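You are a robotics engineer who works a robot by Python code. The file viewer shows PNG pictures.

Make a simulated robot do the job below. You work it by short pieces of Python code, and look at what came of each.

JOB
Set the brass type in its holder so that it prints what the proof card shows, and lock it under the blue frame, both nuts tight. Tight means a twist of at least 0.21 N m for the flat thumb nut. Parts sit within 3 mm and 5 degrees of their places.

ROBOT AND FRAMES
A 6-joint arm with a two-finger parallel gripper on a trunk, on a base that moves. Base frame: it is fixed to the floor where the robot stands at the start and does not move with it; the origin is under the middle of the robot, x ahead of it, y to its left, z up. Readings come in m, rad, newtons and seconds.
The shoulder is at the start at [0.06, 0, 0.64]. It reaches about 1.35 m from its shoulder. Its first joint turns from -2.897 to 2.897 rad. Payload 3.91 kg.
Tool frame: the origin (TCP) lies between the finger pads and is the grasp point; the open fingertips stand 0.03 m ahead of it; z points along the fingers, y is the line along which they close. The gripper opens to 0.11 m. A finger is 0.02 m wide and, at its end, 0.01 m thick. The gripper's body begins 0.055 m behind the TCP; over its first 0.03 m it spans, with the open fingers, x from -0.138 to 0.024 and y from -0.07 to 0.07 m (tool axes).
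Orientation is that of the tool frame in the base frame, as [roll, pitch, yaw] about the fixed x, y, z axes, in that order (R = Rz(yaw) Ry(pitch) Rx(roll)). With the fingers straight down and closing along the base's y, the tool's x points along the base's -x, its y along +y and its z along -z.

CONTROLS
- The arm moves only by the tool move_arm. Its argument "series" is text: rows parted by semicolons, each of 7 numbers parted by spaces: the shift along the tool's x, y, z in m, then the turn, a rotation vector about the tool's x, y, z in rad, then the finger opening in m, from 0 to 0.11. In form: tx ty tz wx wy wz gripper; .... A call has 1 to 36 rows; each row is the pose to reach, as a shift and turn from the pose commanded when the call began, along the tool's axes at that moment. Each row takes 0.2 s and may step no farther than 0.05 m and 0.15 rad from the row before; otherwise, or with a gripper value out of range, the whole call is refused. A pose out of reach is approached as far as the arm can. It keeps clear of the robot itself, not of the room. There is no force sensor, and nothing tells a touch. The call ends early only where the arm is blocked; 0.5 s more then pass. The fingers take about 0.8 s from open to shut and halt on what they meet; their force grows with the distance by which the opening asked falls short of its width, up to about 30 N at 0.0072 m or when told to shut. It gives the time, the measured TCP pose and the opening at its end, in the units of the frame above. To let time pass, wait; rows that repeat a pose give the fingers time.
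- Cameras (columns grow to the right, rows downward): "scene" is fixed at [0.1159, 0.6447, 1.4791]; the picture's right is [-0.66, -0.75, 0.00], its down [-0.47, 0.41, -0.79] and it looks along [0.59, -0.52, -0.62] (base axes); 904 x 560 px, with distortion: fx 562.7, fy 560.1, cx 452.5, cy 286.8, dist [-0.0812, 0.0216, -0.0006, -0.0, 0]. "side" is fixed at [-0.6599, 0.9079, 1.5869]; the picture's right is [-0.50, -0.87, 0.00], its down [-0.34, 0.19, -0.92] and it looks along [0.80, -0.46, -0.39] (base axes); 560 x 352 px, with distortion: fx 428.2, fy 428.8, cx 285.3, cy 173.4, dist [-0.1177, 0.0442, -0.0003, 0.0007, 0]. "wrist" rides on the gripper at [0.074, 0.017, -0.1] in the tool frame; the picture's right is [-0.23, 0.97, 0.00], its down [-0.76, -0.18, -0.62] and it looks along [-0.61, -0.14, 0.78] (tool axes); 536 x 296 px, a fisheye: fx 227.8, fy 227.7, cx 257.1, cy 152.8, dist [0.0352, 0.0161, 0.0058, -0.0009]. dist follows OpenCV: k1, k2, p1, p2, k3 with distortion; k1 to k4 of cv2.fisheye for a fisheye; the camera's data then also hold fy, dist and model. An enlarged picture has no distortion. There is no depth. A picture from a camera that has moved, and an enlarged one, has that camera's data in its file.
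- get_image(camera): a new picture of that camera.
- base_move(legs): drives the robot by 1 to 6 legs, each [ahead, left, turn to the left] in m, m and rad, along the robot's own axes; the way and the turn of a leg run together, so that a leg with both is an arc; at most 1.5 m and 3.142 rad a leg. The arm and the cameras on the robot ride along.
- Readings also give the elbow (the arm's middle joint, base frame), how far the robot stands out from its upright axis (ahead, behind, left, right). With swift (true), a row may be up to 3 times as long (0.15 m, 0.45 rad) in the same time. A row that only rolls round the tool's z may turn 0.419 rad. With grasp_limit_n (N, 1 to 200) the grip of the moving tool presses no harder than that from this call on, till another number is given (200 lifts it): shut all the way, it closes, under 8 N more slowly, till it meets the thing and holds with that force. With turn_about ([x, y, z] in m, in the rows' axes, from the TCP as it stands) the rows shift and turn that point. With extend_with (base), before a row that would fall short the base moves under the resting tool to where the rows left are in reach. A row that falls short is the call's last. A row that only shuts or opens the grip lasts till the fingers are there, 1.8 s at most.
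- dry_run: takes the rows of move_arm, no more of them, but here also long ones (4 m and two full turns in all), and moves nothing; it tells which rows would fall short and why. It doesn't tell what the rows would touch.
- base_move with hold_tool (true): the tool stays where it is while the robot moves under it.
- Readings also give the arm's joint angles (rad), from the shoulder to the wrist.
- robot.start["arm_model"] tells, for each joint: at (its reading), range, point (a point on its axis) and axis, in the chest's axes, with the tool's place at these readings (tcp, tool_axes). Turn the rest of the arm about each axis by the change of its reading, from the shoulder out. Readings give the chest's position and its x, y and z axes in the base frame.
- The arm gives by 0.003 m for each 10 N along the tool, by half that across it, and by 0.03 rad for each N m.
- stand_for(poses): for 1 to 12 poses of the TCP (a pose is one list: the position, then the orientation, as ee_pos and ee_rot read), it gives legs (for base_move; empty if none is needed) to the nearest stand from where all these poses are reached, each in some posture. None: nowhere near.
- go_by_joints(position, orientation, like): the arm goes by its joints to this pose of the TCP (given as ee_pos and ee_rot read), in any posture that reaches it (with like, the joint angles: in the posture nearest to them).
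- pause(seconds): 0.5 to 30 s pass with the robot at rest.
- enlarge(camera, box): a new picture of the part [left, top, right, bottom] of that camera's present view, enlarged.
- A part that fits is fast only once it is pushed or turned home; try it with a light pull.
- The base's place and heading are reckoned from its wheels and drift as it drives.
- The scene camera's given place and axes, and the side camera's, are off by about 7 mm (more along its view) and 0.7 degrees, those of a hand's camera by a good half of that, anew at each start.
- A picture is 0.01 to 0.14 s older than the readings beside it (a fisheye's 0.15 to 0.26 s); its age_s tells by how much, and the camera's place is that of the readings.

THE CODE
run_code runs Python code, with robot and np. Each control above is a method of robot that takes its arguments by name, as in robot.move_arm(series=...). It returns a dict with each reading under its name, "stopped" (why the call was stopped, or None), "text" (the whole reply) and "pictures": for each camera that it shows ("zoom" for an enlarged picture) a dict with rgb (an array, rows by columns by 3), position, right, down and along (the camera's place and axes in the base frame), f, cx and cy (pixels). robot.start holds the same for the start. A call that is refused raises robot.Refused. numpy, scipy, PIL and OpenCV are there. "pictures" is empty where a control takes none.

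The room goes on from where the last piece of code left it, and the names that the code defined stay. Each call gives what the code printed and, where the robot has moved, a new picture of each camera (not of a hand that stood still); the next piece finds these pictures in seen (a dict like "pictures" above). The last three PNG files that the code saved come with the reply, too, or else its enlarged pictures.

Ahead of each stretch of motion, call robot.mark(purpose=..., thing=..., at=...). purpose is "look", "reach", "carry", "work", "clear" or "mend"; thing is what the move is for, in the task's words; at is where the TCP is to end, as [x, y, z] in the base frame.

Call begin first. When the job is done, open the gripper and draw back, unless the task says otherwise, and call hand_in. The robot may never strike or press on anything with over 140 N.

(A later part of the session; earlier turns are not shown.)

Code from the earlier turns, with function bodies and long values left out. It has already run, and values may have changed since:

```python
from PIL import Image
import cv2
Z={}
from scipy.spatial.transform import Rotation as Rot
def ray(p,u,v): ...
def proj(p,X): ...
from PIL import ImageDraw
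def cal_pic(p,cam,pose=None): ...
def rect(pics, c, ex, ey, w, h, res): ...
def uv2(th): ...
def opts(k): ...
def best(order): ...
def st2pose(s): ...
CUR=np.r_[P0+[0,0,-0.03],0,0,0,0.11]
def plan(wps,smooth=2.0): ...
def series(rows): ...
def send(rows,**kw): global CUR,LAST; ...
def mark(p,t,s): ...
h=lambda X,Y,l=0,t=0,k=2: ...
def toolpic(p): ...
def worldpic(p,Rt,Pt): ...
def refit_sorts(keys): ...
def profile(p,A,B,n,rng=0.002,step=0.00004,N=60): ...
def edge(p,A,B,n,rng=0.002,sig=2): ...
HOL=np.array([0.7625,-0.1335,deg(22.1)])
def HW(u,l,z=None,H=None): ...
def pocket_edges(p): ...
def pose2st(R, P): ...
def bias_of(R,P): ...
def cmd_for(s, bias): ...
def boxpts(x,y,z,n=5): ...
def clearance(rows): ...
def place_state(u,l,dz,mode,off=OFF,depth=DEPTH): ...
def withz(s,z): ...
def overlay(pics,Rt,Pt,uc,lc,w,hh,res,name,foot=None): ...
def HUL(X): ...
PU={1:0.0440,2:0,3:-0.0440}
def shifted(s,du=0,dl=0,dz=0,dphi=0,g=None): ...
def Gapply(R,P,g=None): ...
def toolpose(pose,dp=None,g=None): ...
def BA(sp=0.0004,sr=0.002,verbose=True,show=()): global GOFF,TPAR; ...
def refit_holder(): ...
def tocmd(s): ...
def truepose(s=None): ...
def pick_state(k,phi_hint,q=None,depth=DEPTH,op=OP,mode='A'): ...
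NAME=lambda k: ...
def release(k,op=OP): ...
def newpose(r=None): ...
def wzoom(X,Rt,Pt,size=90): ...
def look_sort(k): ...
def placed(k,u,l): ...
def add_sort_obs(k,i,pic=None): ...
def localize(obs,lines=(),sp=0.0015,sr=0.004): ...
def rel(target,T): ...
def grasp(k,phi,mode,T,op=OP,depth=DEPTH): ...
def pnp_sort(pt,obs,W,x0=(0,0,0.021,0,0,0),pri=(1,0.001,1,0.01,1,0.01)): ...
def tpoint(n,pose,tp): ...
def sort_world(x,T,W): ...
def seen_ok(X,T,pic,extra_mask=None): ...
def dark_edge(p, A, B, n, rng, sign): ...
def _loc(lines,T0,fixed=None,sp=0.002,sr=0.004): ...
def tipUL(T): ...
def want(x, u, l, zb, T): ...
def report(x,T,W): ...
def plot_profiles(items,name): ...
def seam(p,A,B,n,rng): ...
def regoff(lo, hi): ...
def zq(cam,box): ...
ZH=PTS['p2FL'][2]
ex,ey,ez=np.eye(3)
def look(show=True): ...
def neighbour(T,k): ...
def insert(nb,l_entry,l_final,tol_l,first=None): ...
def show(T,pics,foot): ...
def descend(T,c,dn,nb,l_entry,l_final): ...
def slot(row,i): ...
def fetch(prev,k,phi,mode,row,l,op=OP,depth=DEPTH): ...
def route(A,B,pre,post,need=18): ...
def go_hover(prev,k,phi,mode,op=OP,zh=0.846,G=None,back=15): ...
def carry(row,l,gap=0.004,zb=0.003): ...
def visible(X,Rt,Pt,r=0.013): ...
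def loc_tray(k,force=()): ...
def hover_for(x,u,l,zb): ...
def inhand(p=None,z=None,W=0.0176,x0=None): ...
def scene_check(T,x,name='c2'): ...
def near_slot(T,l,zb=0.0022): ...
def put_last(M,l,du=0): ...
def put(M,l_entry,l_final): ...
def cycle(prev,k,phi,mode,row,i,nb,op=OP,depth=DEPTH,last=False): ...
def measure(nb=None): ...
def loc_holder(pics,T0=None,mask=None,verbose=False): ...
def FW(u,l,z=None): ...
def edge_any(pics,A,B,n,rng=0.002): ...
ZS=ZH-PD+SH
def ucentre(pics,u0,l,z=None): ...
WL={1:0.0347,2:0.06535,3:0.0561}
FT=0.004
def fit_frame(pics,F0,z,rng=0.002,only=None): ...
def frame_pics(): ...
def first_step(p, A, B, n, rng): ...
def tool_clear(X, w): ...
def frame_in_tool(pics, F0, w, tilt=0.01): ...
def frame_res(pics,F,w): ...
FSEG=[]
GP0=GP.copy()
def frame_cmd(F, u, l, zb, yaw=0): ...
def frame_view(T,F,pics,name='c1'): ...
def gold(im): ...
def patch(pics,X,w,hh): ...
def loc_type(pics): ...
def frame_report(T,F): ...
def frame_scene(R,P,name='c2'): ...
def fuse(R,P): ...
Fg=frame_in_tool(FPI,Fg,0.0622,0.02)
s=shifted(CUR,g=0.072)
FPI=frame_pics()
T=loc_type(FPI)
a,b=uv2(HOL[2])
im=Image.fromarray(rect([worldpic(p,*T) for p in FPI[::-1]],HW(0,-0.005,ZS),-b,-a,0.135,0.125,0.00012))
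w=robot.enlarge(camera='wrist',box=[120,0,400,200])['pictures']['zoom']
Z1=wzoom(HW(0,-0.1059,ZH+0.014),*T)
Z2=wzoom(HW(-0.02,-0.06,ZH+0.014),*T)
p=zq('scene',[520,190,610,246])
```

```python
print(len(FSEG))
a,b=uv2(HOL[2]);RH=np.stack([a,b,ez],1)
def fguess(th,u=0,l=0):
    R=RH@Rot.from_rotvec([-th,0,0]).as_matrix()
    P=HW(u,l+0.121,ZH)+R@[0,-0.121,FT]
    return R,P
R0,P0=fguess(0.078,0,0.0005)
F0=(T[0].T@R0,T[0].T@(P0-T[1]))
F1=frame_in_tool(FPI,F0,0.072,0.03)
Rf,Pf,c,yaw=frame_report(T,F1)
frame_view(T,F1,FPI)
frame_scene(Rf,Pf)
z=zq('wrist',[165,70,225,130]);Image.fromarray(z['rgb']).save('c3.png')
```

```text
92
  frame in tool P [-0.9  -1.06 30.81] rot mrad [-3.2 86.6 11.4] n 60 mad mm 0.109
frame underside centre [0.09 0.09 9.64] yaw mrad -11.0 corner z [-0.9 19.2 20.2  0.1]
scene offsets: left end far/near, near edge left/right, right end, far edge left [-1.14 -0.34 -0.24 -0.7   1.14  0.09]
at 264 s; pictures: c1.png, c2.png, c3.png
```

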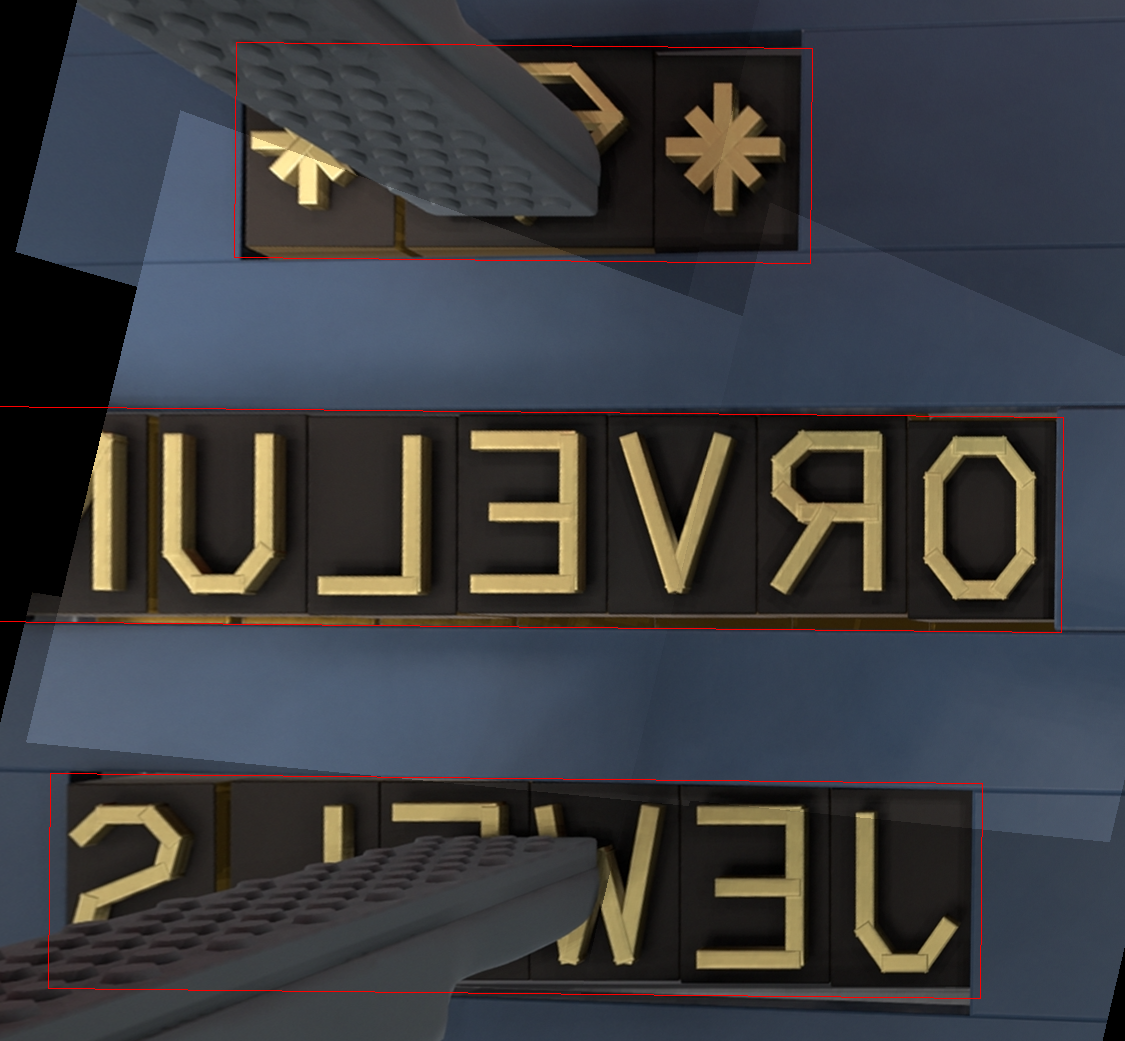

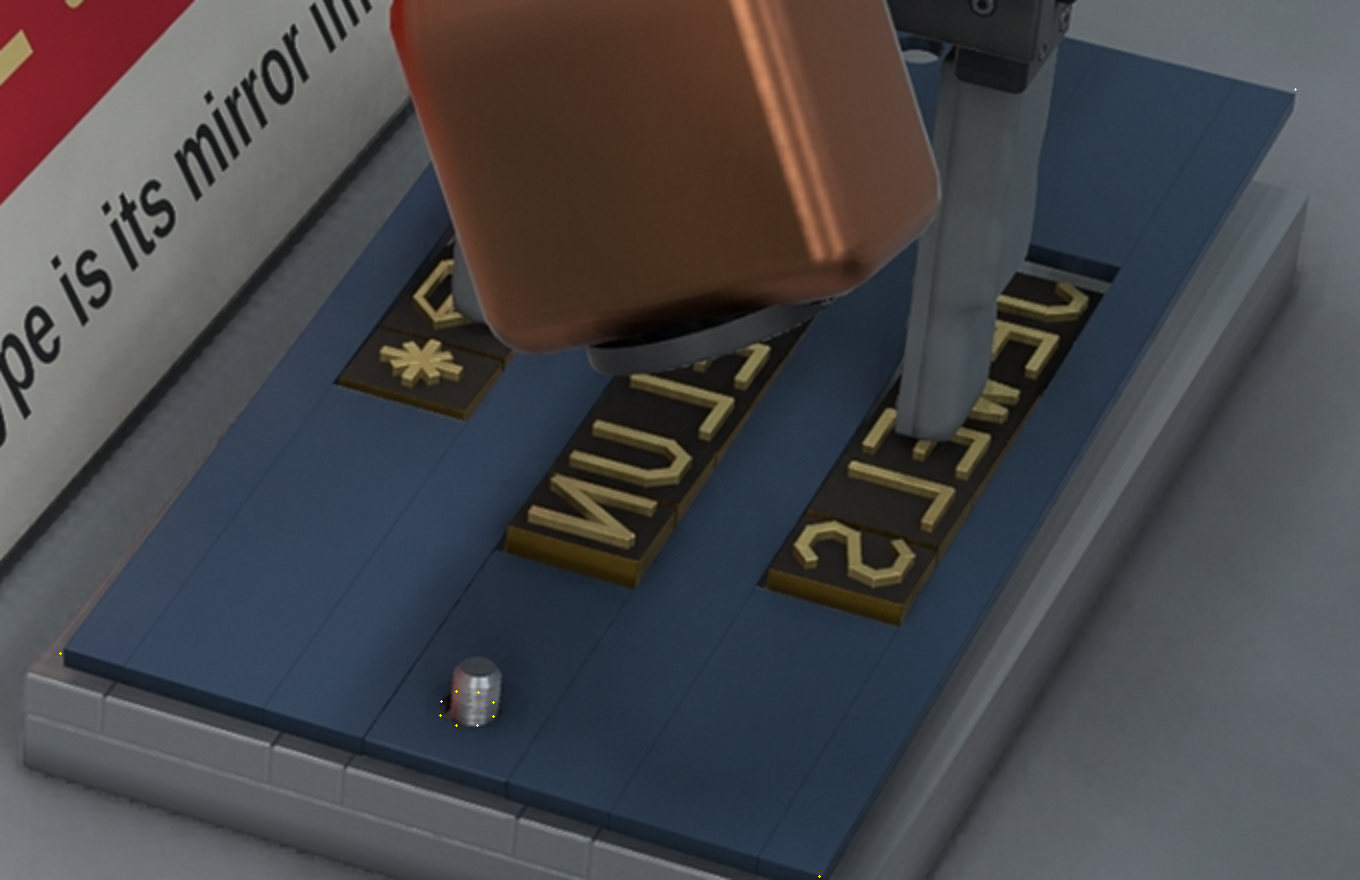

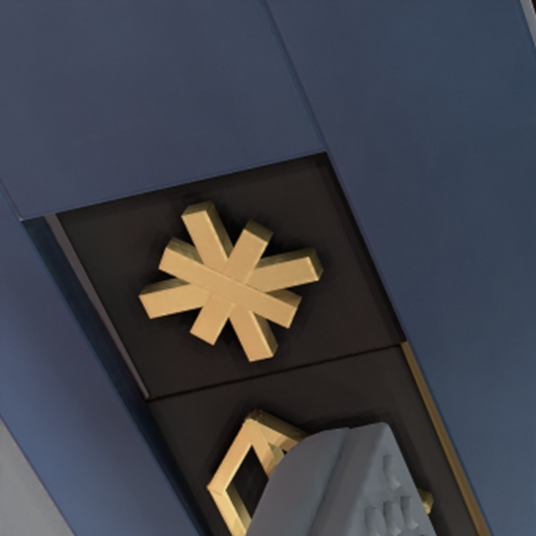

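```python
pp=[toolpic(zq('wrist',b)) for b in([285,80,375,170],[150,105,240,195])]
ims=[]
for p,yc in zip(pp,(0.043,-0.043)):
    c=np.array([0.010,yc,0.012]);res=0.0001
    im=Image.fromarray(rect([p],c,np.array([0,1.,0]),np.array([0,0,1.]),0.04,0.05,res));d=ImageDraw.Draw(im);W,H=im.size
    for y in np.arange(0.036,0.0561,0.005):
        x=(np.sign(yc)*y-yc)/res+(W-1)/2;d.line([x,0,x,H],fill=(255,0,0))
    for z in np.arange(-0.01,0.0301,0.005):
        yy=(z-0.012)/res+(H-1)/2;d.line([0,yy,W,yy],fill=(0,255,0))
    ims.append(np.array(im))
Image.fromarray(np.hstack(ims)).resize((1600,1000)).save('c1.png')
print(np.round(GP0*1000))
```

```text
[[-138.  -20. -140.]
 [-138.  -20.  -95.]
 [-138.  -20.  -50.]
 [-138.    3. -140.]
 [-138.    3.  -95.]
 [-138.    3.  -50.]
 [-138.   26. -140.]
 [-138.   26.  -95.]
 [-138.   26.  -50.]
 [-138.   49. -140.]
 [-138.   49.  -95.]
 [-138.   49.  -50.]
 [-138.   72. -140.]
 [-138.   72.  -95.]
 [-138.   72.  -50.]
 [-121.  -20. -140.]
 [-121.  -20.  -95.]
 [-121.  -20.  -50.]
 [-121.    3. -140.]
 [-121.    3.  -95.]
 [-121.    3.  -50.]
 [-121.   26. -140.]
 [-121.   26.  -95.]
 [-121.   26.  -50.]
 [-121.   49. -140.]
 [-121.   49.  -95.]
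 [-121.   49.  -50.]
 [-121.   72. -140.]
 [-121.   72.  -95.]
 [-121.   72.  -50.]
 [-104.  -20. -140.]
 [-104.  -20.  -95.]
 [-104.  -20.  -50.]
 [-104.    3. -140.]
 [-104.    3.  -95.]
 [-104.    3.  -50.]
 [-104.   26. -140.]
 [-104.   26.  -95.]
 [-104.   26.  -50.]
 [-104.   49. -140.]
 [-104.   49.  -95.]
 [-104.   49.  -50.]
 [-104.   72. -140.]
 [-104.   72.  -95.]
 [-104.   72.  -50.]
 [ -87.  -20. -140.]
 [ -87.  -20.  -95.]
 [ -87.  -20.  -50.]
 [ -87.    3. -140.]
 [ -87.    3.  -95.]
 [ -87.    3.  -50.]
 [ -87.   26. -140.]
 [ -87.   26.  -95.]
 [ -87.   26.  -50.]
 [ -87.   49. -140.]
 [ -87.   49.  -95.]
 [ -87.   49.  -50.]
 [ -87.   72. -140.]
 [ -87.   72.  -95.]
 [ -87.   72.  -50.]
 [ -70.  -20. -140.]
 [ -70.  -20.  -95.]
 [ -70.  -20.  -50.]
 [ -70.    3. -140.]
 [ -70.    3.  -95.]
 [ -70.    3.  -50.]
 [ -70.   26. -140.]
 [ -70.   26.  -95.]
 [ -70.   26.  -50.]
 [ -70.   49. -140.]
 [ -70.   49.  -95.]
 [ -70.   49.  -50.]
 [ -70.   72. -140.]
 [ -70.   72.  -95.]
 [ -70.   72.  -50.]
 [ -26.  -62. -110.]
 [ -26.  -62.  -82.]
 [ -26.  -62.  -55.]
 [ -26.  -31. -110.]
 [ -26.  -31.  -82.]
 [ -26.  -31.  -55.]
 [ -26.    0. -110.]
 [ -26.    0.  -82.]
 [ -26.    0.  -55.]
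 [ -26.   31. -110.]
 [ -26.   31.  -82.]
 [ -26.   31.  -55.]
 [ -26.   62. -110.]
 [ -26.   62.  -82.]
 [ -26.   62.  -55.]
 [ -13.  -62. -110.]
 [ -13.  -62.  -82.]
 [ -13.  -62.  -55.]
 [ -13.  -31. -110.]
 [ -13.  -31.  -82.]
 [ -13.  -31.  -55.]
 [ -13.    0. -110.]
 [ -13.    0.  -82.]
 [ -13.    0.  -55.]
 [ -13.   31. -110.]
 [ -13.   31.  -82.]
 [ -13.   31.  -55.]
 [ -13.   62. -110.]
 [ -13.   62.  -82.]
 [ -13.   62.  -55.]
 [   0.  -62. -110.]
 [   0.  -62.  -82.]
 [   0.  -62.  -55.]
 [   0.  -31. -110.]
 [   0.  -31.  -82.]
 [   0.  -31.  -55.]
 [   0.    0. -110.]
 [   0.    0.  -82.]
 [   0.    0.  -55.]
 [   0.   31. -110.]
 [   0.   31.  -82.]
 [   0.   31.  -55.]
 [   0.   62. -110.]
 [   0.   62.  -82.]
 [   0.   62.  -55.]
 [  13.  -62. -110.]
 [  13.  -62.  -82.]
 [  13.  -62.  -55.]
 [  13.  -31. -110.]
 [  13.  -31.  -82.]
 [  13.  -31.  -55.]
 [  13.    0. -110.]
 [  13.    0.  -82.]
 [  13.    0.  -55.]
 [  13.   31. -110.]
 [  13.   31.  -82.]
 [  13.   31.  -55.]
 [  13.   62. -110.]
 [  13.   62.  -82.]
 [  13.   62.  -55.]
 [  26.  -62. -110.]
 [  26.  -62.  -82.]
 [  26.  -62.  -55.]
 [  26.  -31. -110.]
 [  26.  -31.  -82.]
 [  26.  -31.  -55.]
 [  26.    0. -110.]
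 [  26.    0.  -82.]
 [  26.    0.  -55.]
 [  26.   31. -110.]
 [  26.   31.  -82.]
 [  26.   31.  -55.]
 [  26.   62. -110.]
 [  26.   62.  -82.]
 [  26.   62.  -55.]
 [  55.   -5. -125.]
 [  55.   -5. -103.]
 [  55.   -5.  -80.]
 [  55.   17. -125.]
 [  55.   17. -103.]
 [  55.   17.  -80.]
 [  55.   40. -125.]
 [  55.   40. -103.]
 [  55.   40.  -80.]
 [  78.   -5. -125.]
 [  78.   -5. -103.]
 [  78.   -5.  -80.]
 [  78.   17. -125.]
 [  78.   17. -103.]
 [  78.   17.  -80.]
 [  78.   40. -125.]
 [  78.   40. -103.]
 [  78.   40.  -80.]
 [ 100.   -5. -125.]
 [ 100.   -5. -103.]
 [ 100.   -5.  -80.]
 [ 100.   17. -125.]
 [ 100.   17. -103.]
 [ 100.   17.  -80.]
 [ 100.   40. -125.]
 [ 100.   40. -103.]
 [ 100.   40.  -80.]
 [ -10.  -30.  -50.]
 [ -10.  -30.  -10.]
 [ -10.  -30.   30.]
 [ -10.   30.  -50.]
 [ -10.   30.  -10.]
 [ -10.   30.   30.]
 [  10.  -30.  -50.]
 [  10.  -30.  -10.]
 [  10.  -30.   30.]
 [  10.   30.  -50.]
 [  10.   30.  -10.]
 [  10.   30.   30.]]
at 264 s; pictures: c1.png
```

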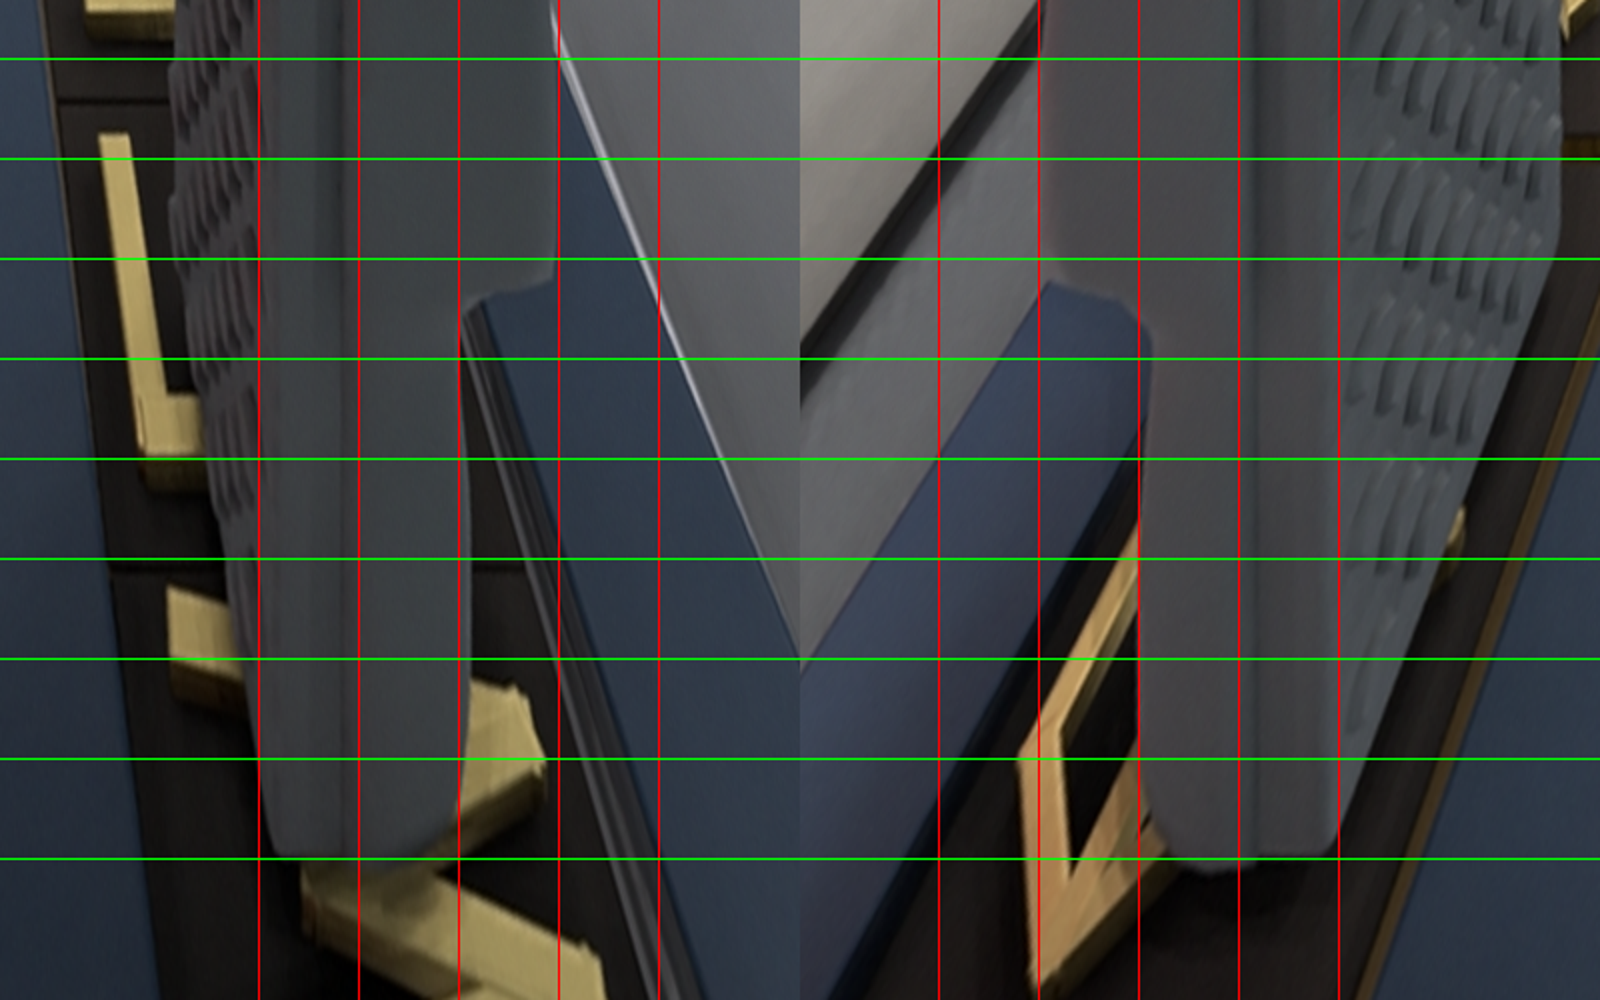

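```python
GP=GP0
def hst(u,l,z,phi,g):
    P=HW(u,l,ZH+z);return tocmd(np.r_[P,phi,0,0,g])
phiB=HOL[2]+np.pi/2
print(CUR.round(4),hst(0,0,0.014,phiB,0.072).round(4))
s1=shifted(CUR,dz=0.012)
s2=hst(-0.03,-0.03,0.036,phiB,0.05);s3=hst(-0.087,-0.095,0.034,phiB,0.004);s4=hst(-0.085,-0.098,0.007,phiB,0.0)
rows=plan([(s1,0.012),(s2,0.03),(s3,0.03),(s4,0.014)],1.5)
print(len(rows),clearance(rows));print(np.c_[HUL(rows[:,:3])*1000,rows[:,6]*1000].round(1))
mark('mend','blue frame',s4)
send(rows)
p=zq('scene',[490,180,640,274]);Image.fromarray(p['rgb']).save('c2.png')
w=zq('wrist',[150,40,300,190]);Image.fromarray(w['rgb']).save('c3.png')
```

```text
[ 0.7613 -0.1355  0.8325  1.9548 -0.0034 -0.0007  0.072 ] [ 0.7625 -0.1334  0.8328  1.9558  0.0014  0.0007  0.072 ]
9 {'card': 81, 'back': 270, 'right': 79}
[[ -1.4  -3.   16.7  72. ]
 [ -7.5  -9.2  25.9  67.2]
 [-25.  -27.1  32.8  53.5]
 [-44.2 -48.2  34.6  38.1]
 [-63.1 -69.9  33.9  22.8]
 [-80.2 -89.7  32.    8.8]
 [-85.6 -97.7  22.8   2.5]
 [-84.7 -99.   10.6   0.7]
 [-84.4 -99.5   6.1   0. ]]
t=266.1 n=9 err mm [ 0.5 -1.3  2.6] mrad [0.6 5.6 3.8] w=0.0 q6=-2.33 stop=None
at 266 s; pictures: scene, wrist, side, c2.png, c3.png
```

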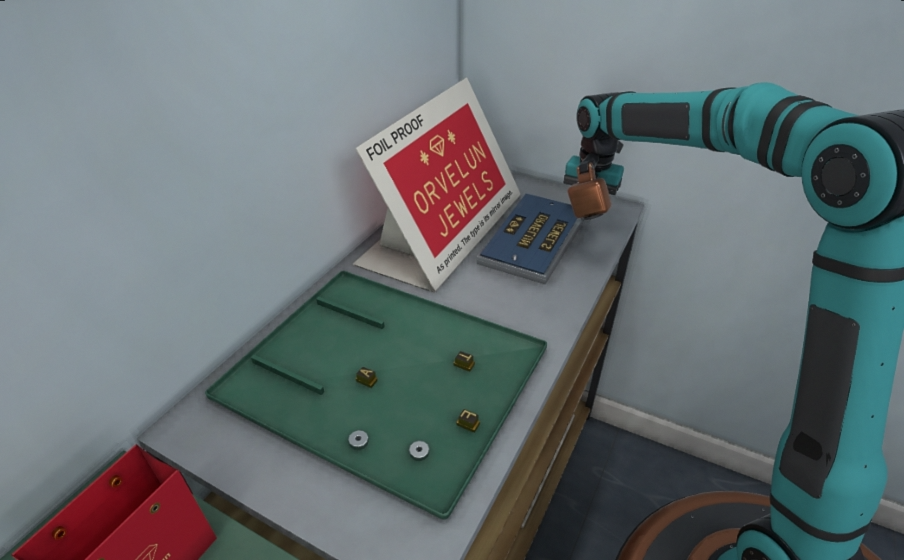

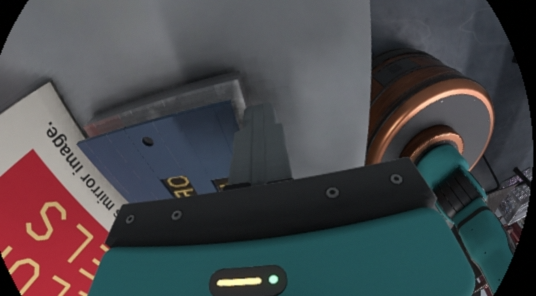

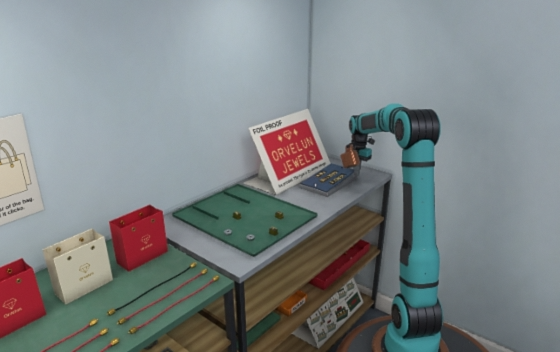

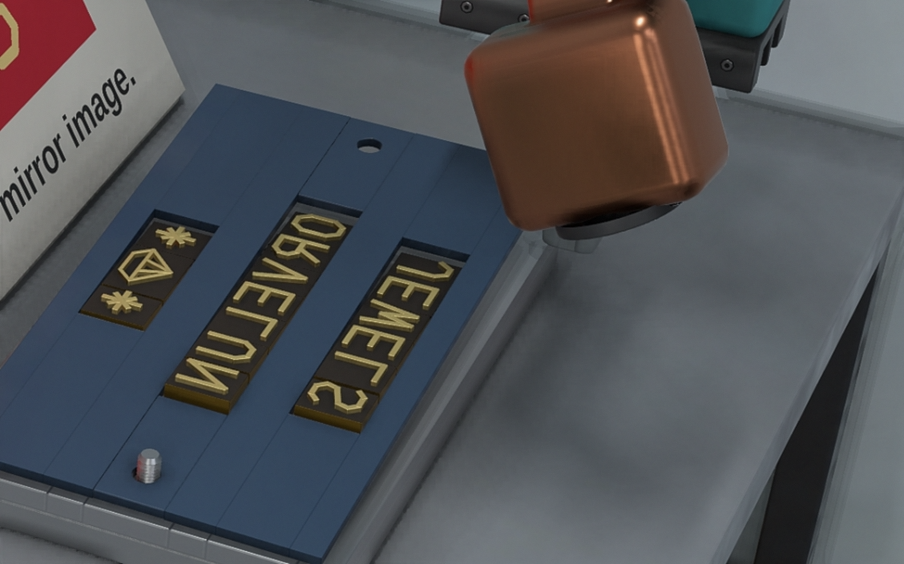

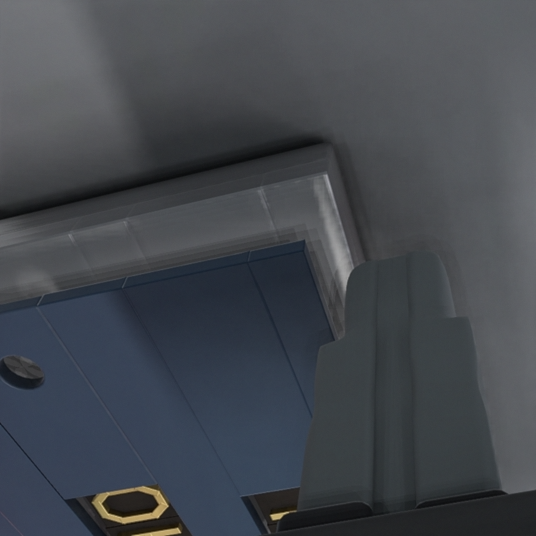

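```python
Tt=localize(LAST) if False else truepose()
pcs=[zq('wrist',b) for b in([170,85,260,175],[70,100,160,190],[130,110,220,200])]
F0=(Tt[0].T@Rf,Tt[0].T@(Pf-Tt[1]))
F2=frame_in_tool(pcs,F0,0.0,0.01)
for F in (F0,F2):
    print([ (1000*(F[1]+F[0]@np.array([-0.068,l,0]))).round(1) for l in(-0.121,-0.108,-0.088)])
p=toolpic(pcs[0]);im=Image.fromarray(p['rgb']).resize((1072,1072));d=ImageDraw.Draw(im)
for F,col in((F0,(255,0,0)),(F2,(0,255,0))):
    q=proj(p,np.array([F[1]+F[0]@np.array(v) for v in([-0.068,-0.07,0],[-0.068,-0.121,0],[-0.03,-0.121,0])]))*2+.5
    d.line([tuple(x) for x in q],fill=col)
im.save('c1.png')
```

```text
numpy/_core/fromnumeric.py:3860: RuntimeWarning: Mean of empty slice.
  return _methods._mean(a, axis=axis, dtype=dtype,
numpy/_core/_methods.py:144: RuntimeWarning: invalid value encountered in scalar divide
  ret = ret.dtype.type(ret / rcount)
  frame in tool P [-98.42 -85.12  23.37] rot mrad [-8.3 83.  10.6] n 0 mad mm nan
[array([ 21.4, -15.9,  12.8]), array([  8.5, -16. ,  13.9]), array([-11.5, -16.2,  15.5])]
[array([ 21.4, -15.9,  12.8]), array([  8.5, -16. ,  13.9]), array([-11.5, -16.2,  15.5])]
at 266 s; pictures: c1.png
```

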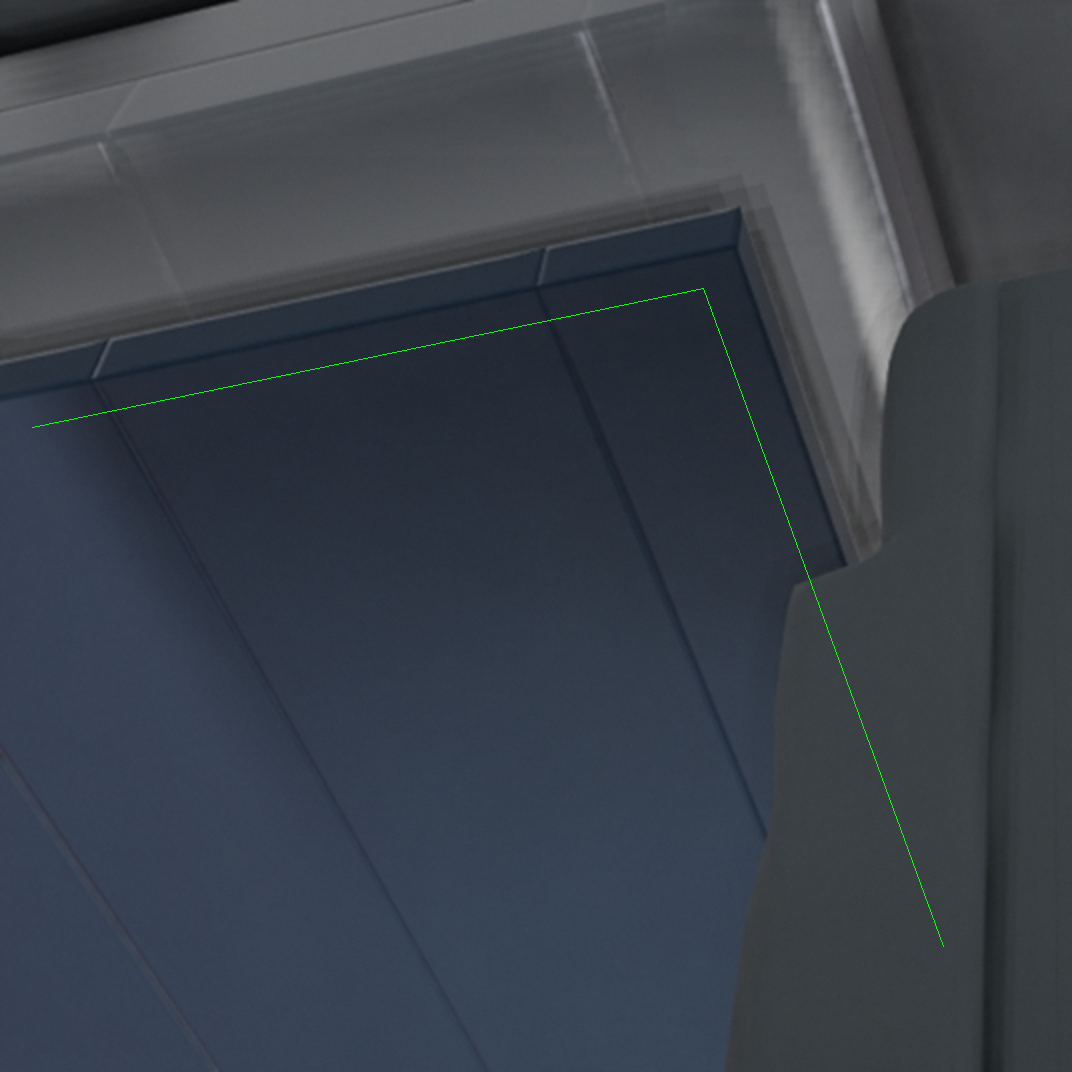

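```python
s=shifted(CUR,du=0.0058,dz=-0.001)
mark('mend','blue frame',s)
send(plan([(shifted(CUR,du=0.003,dz=-0.001),0.003),(s,0.001)],1))
p=zq('scene',[460,180,610,274]);Image.fromarray(p['rgb']).save('c2.png')
w=zq('wrist',[120,40,270,190]);Image.fromarray(w['rgb']).save('c3.png')
```

```text
t=267.5 n=5 err mm [0.  2.7 1.6] mrad [0.6 5.6 3.8] w=0.0 q6=-2.323 stop=None
at 267 s; pictures: scene, wrist, side, c2.png, c3.png
```

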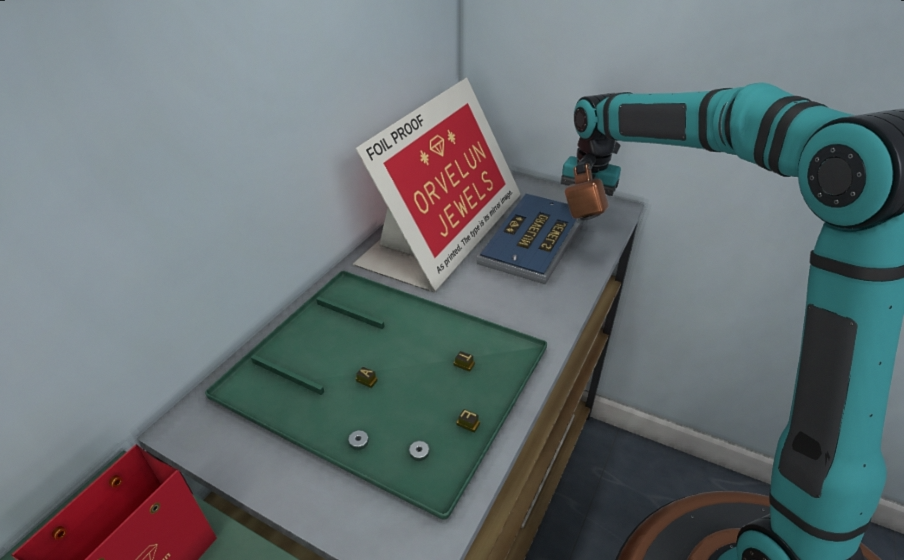

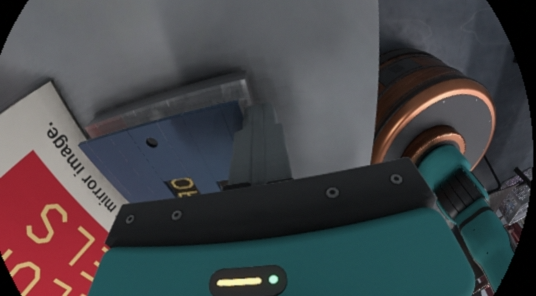

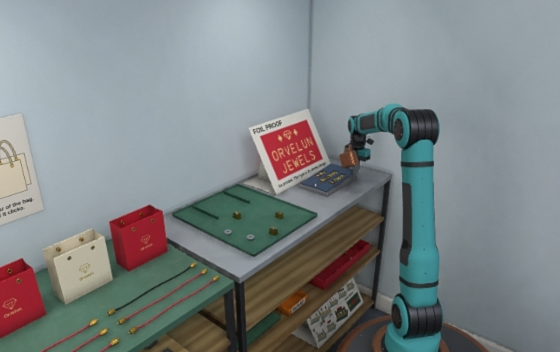

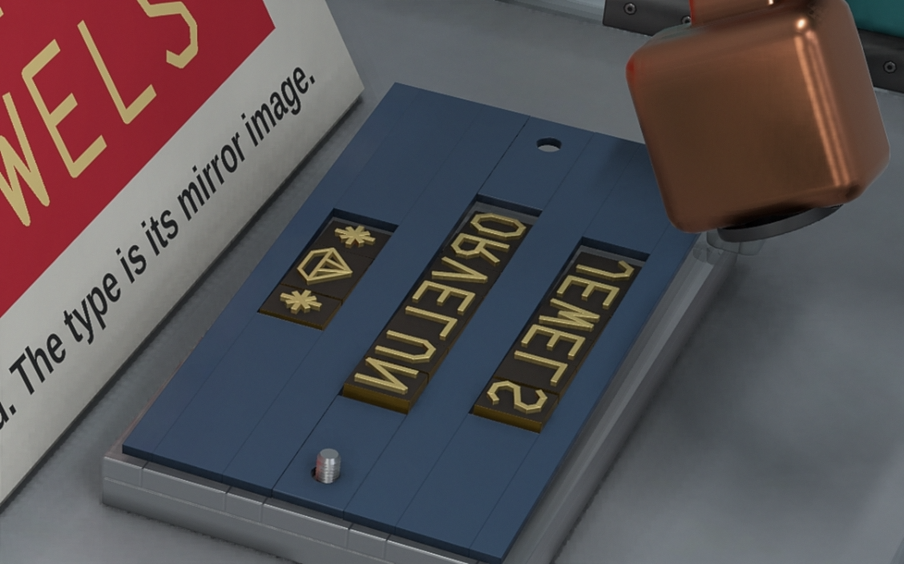

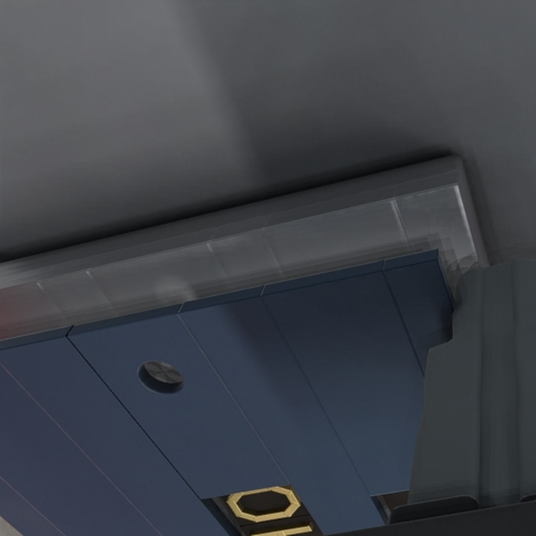

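```python
pb=Z['sb'];pa=zq('scene',[455,190,605,284])
A=pb['rgb'].astype(np.float32).mean(2);B=pa['rgb'].astype(np.float32).mean(2)
def shift(A,B,x,y,r=22):
    w=cv2.createHanningWindow((2*r,2*r),cv2.CV_32F)
    t=A[y-r:y+r,x-r:x+r];s=B[y-r-8:y+r+8,x-r-8:x+r+8];m=cv2.matchTemplate(s,t,cv2.TM_CCOEFF_NORMED);j,i=np.unravel_index(m.argmax(),m.shape)
    j=min(max(j,1),15);i=min(max(i,1),15)
    dx=(m[j,i-1]-m[j,i+1])/(2*(m[j,i-1]-2*m[j,i]+m[j,i+1]));dy=(m[j-1,i]-m[j+1,i])/(2*(m[j-1,i]-2*m[j,i]+m[j+1,i]))
    return round(i-8+dx,2),round(j-8+dy,2),round(float(m.max()),2)
for n,(x,y,r) in dict(holdL=(135,440,12),holdN=(545,545,8),frameLfar=(155,388,8),frameLnear=(531,501,7),stud=(358,398,9),star=(330,240,14),N=(412,315,16),S=(547,338,16),U=(440,288,14)).items(): print(n,shift(A,B,x,y,r))
ps=cal_pic(pa,'scene');X=HW(0,0,ZH);a,b=uv2(HOL[2]);print('px per mm u,l,z',[(proj(ps,X+v*0.001)-proj(ps,X)).round(2) for v in(a,b,ez)])
frame_scene(Rf,Pf)
z=zq('scene',[500,195,580,245]);Image.fromarray(z['rgb']).save('c3.png')
z=zq('wrist',[150,150,240,215]);Image.fromarray(z['rgb']).save('c1.png')
```

```text
holdL (np.float64(-0.03), np.float64(-0.0), 1.0)
holdN (np.float64(0.02), np.float64(0.06), 1.0)
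frameLfar (np.float64(-0.07), np.float64(-0.01), 1.0)
frameLnear (np.float64(-0.08), np.float64(-0.04), 0.99)
stud (np.float64(-0.05), np.float64(-0.13), 0.84)
star (np.float64(0.04), np.float64(0.01), 1.0)
N (np.float64(0.03), np.float64(-0.04), 0.98)
S (np.float64(0.01), np.float64(-0.06), 0.99)
U (np.float64(-0.08), np.float64(0.0), 0.98)
px per mm u,l,z [array([[-2.64, -0.71]]), array([[-1.01,  1.38]]), array([[ 0.25, -2.35]])]
scene offsets: left end far/near, near edge left/right, right end, far edge left [-1.14 -0.36 -0.34 -0.89  1.01  0.1 ]
at 267 s; pictures: c2.png, c3.png, c1.png
```

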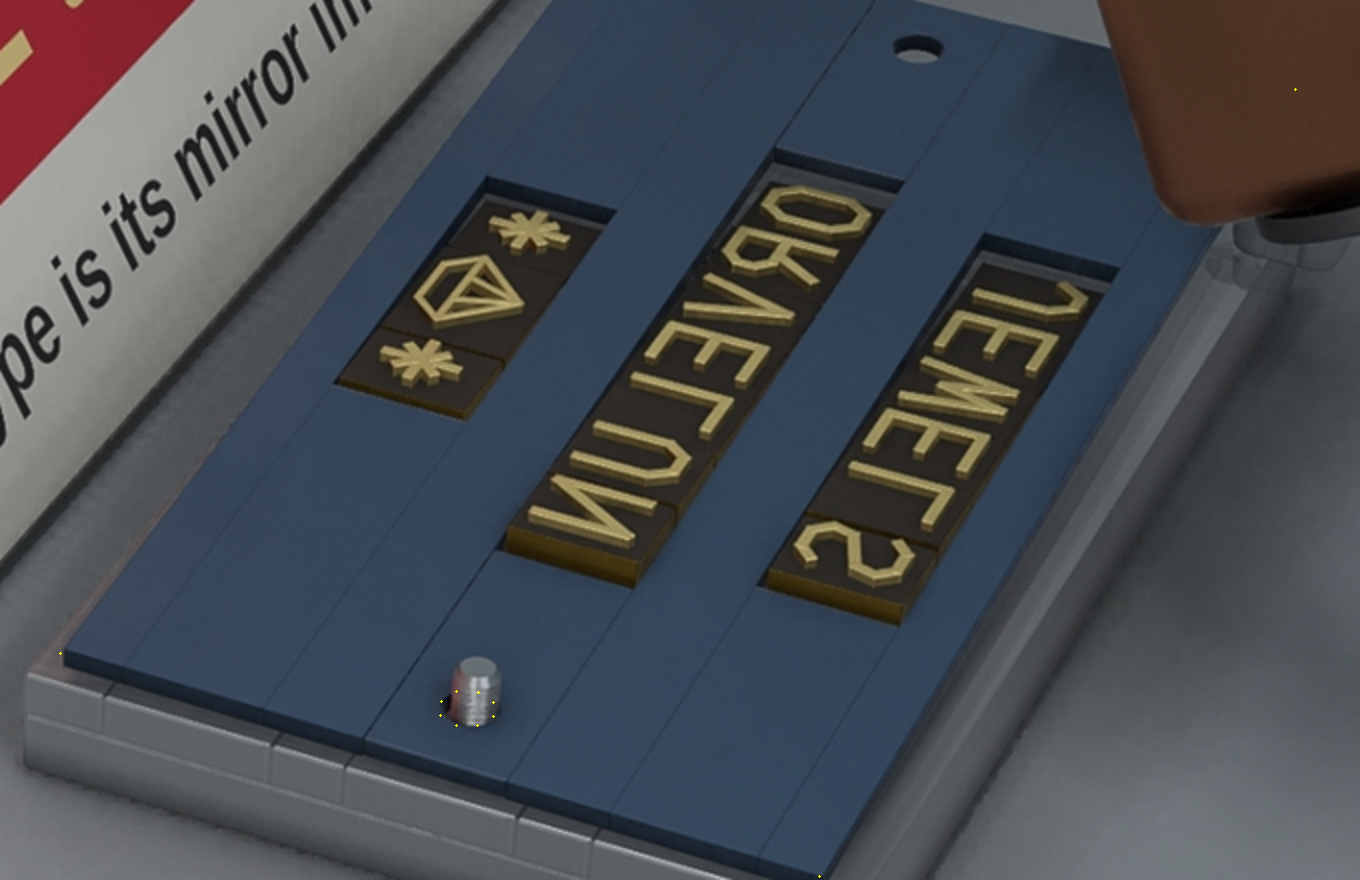

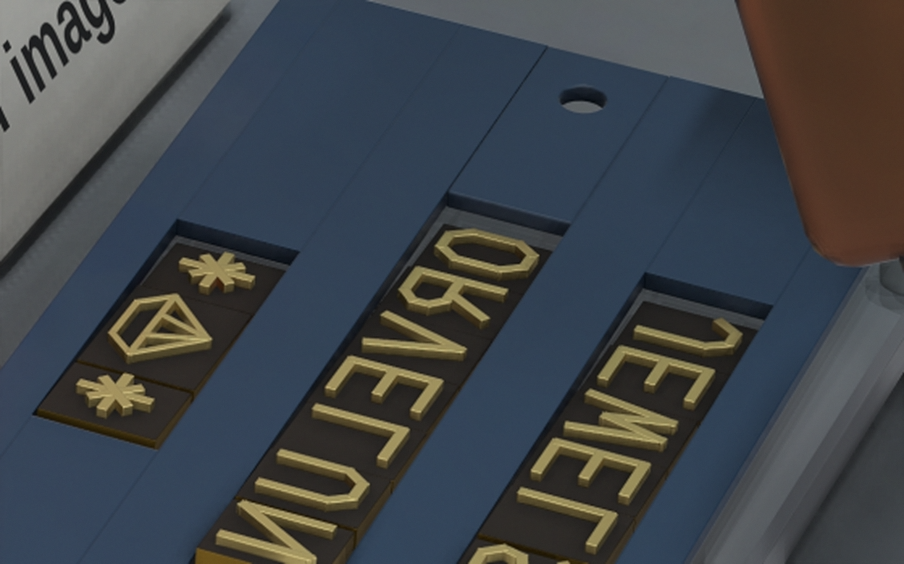

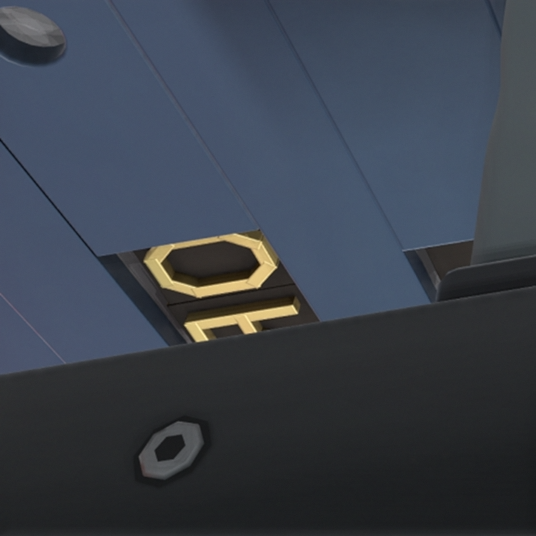

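```python
for n,(x,y,r) in dict(w3=(676,196,9),w3b=(655,190,9)).items(): print(n,shift(A,B,x,y,r))
pc0=pcs[0];pc1=zq('wrist',[170,85,260,175])
def corners(p,pts):
    p=toolpic(p);return [ray(p,*q) for q in pts]
Image.fromarray(np.hstack([pc0['rgb'],pc1['rgb']])).resize((2144,1072),Image.LANCZOS).crop((400,0,2144,800)).save('c1.png')
```

```text
w3 (np.float64(-0.19), np.float64(0.15), 0.98)
w3b (np.float64(-0.79), np.float64(-0.01), 0.97)
at 267 s; pictures: c1.png
```

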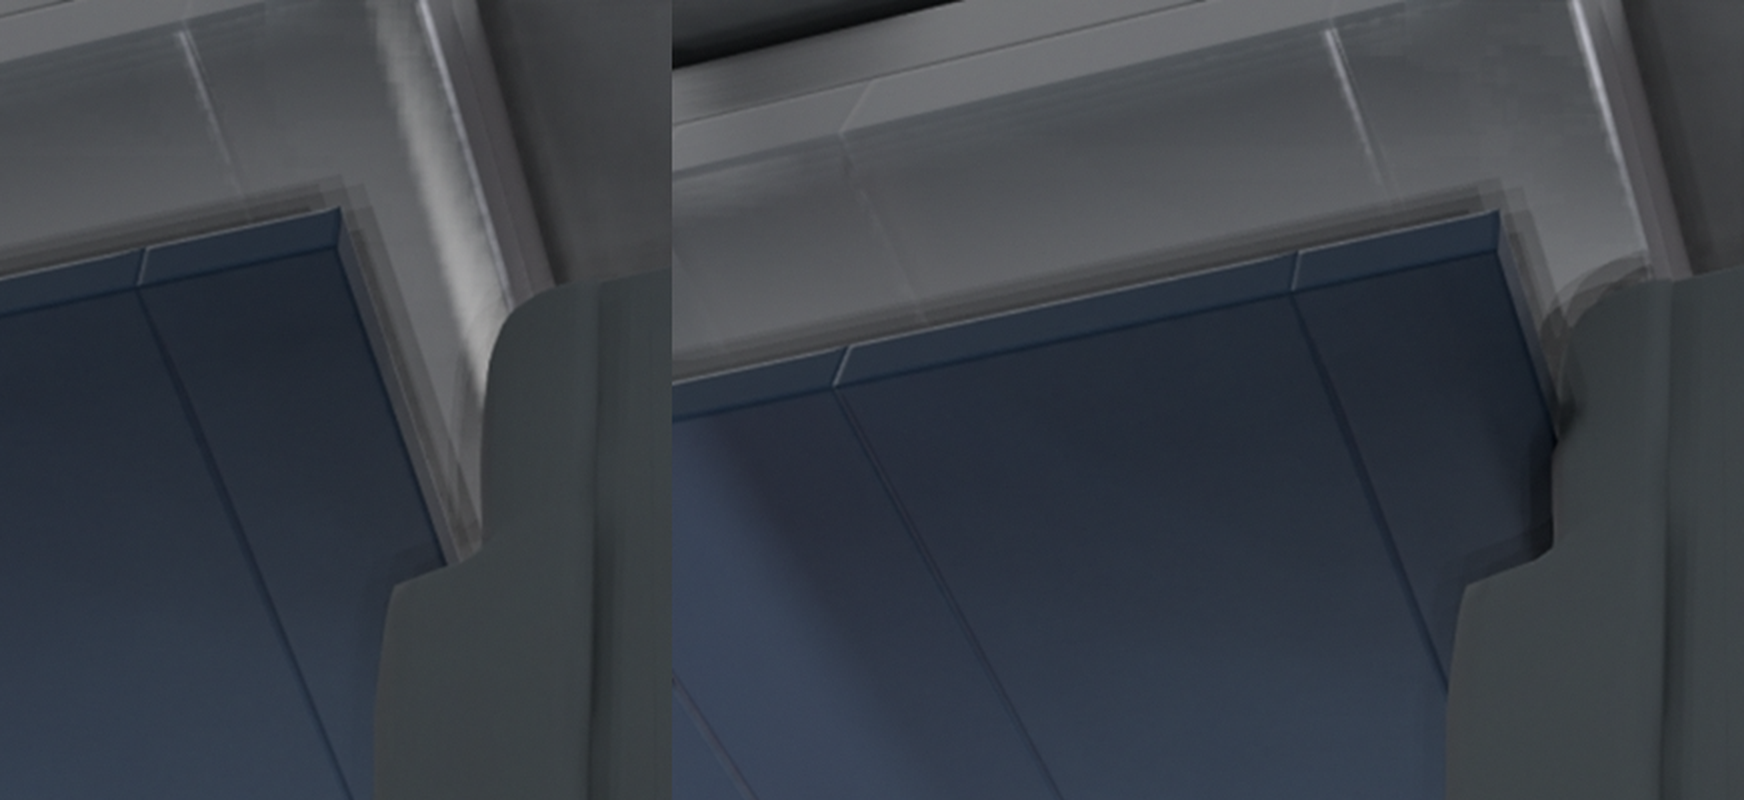

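```python
s=shifted(CUR,du=0.0016)
mark('mend','blue frame',s)
send(plan([(s,0.0008)],1))
pa2=zq('scene',[455,190,605,284]);Image.fromarray(pa2['rgb']).save('c2.png')
pc2=zq('wrist',[170,85,260,175])
Image.fromarray(np.hstack([pc1['rgb'],pc2['rgb']])).resize((2144,1072),Image.LANCZOS).crop((400,0,2144,800)).save('c1.png')
```

```text
t=268.2 n=3 err mm [-1.1  2.1  2.1] mrad [0.6 5.6 3.8] w=0.0 q6=-2.321 stop=None
at 268 s; pictures: scene, wrist, side, c2.png, c1.png
```

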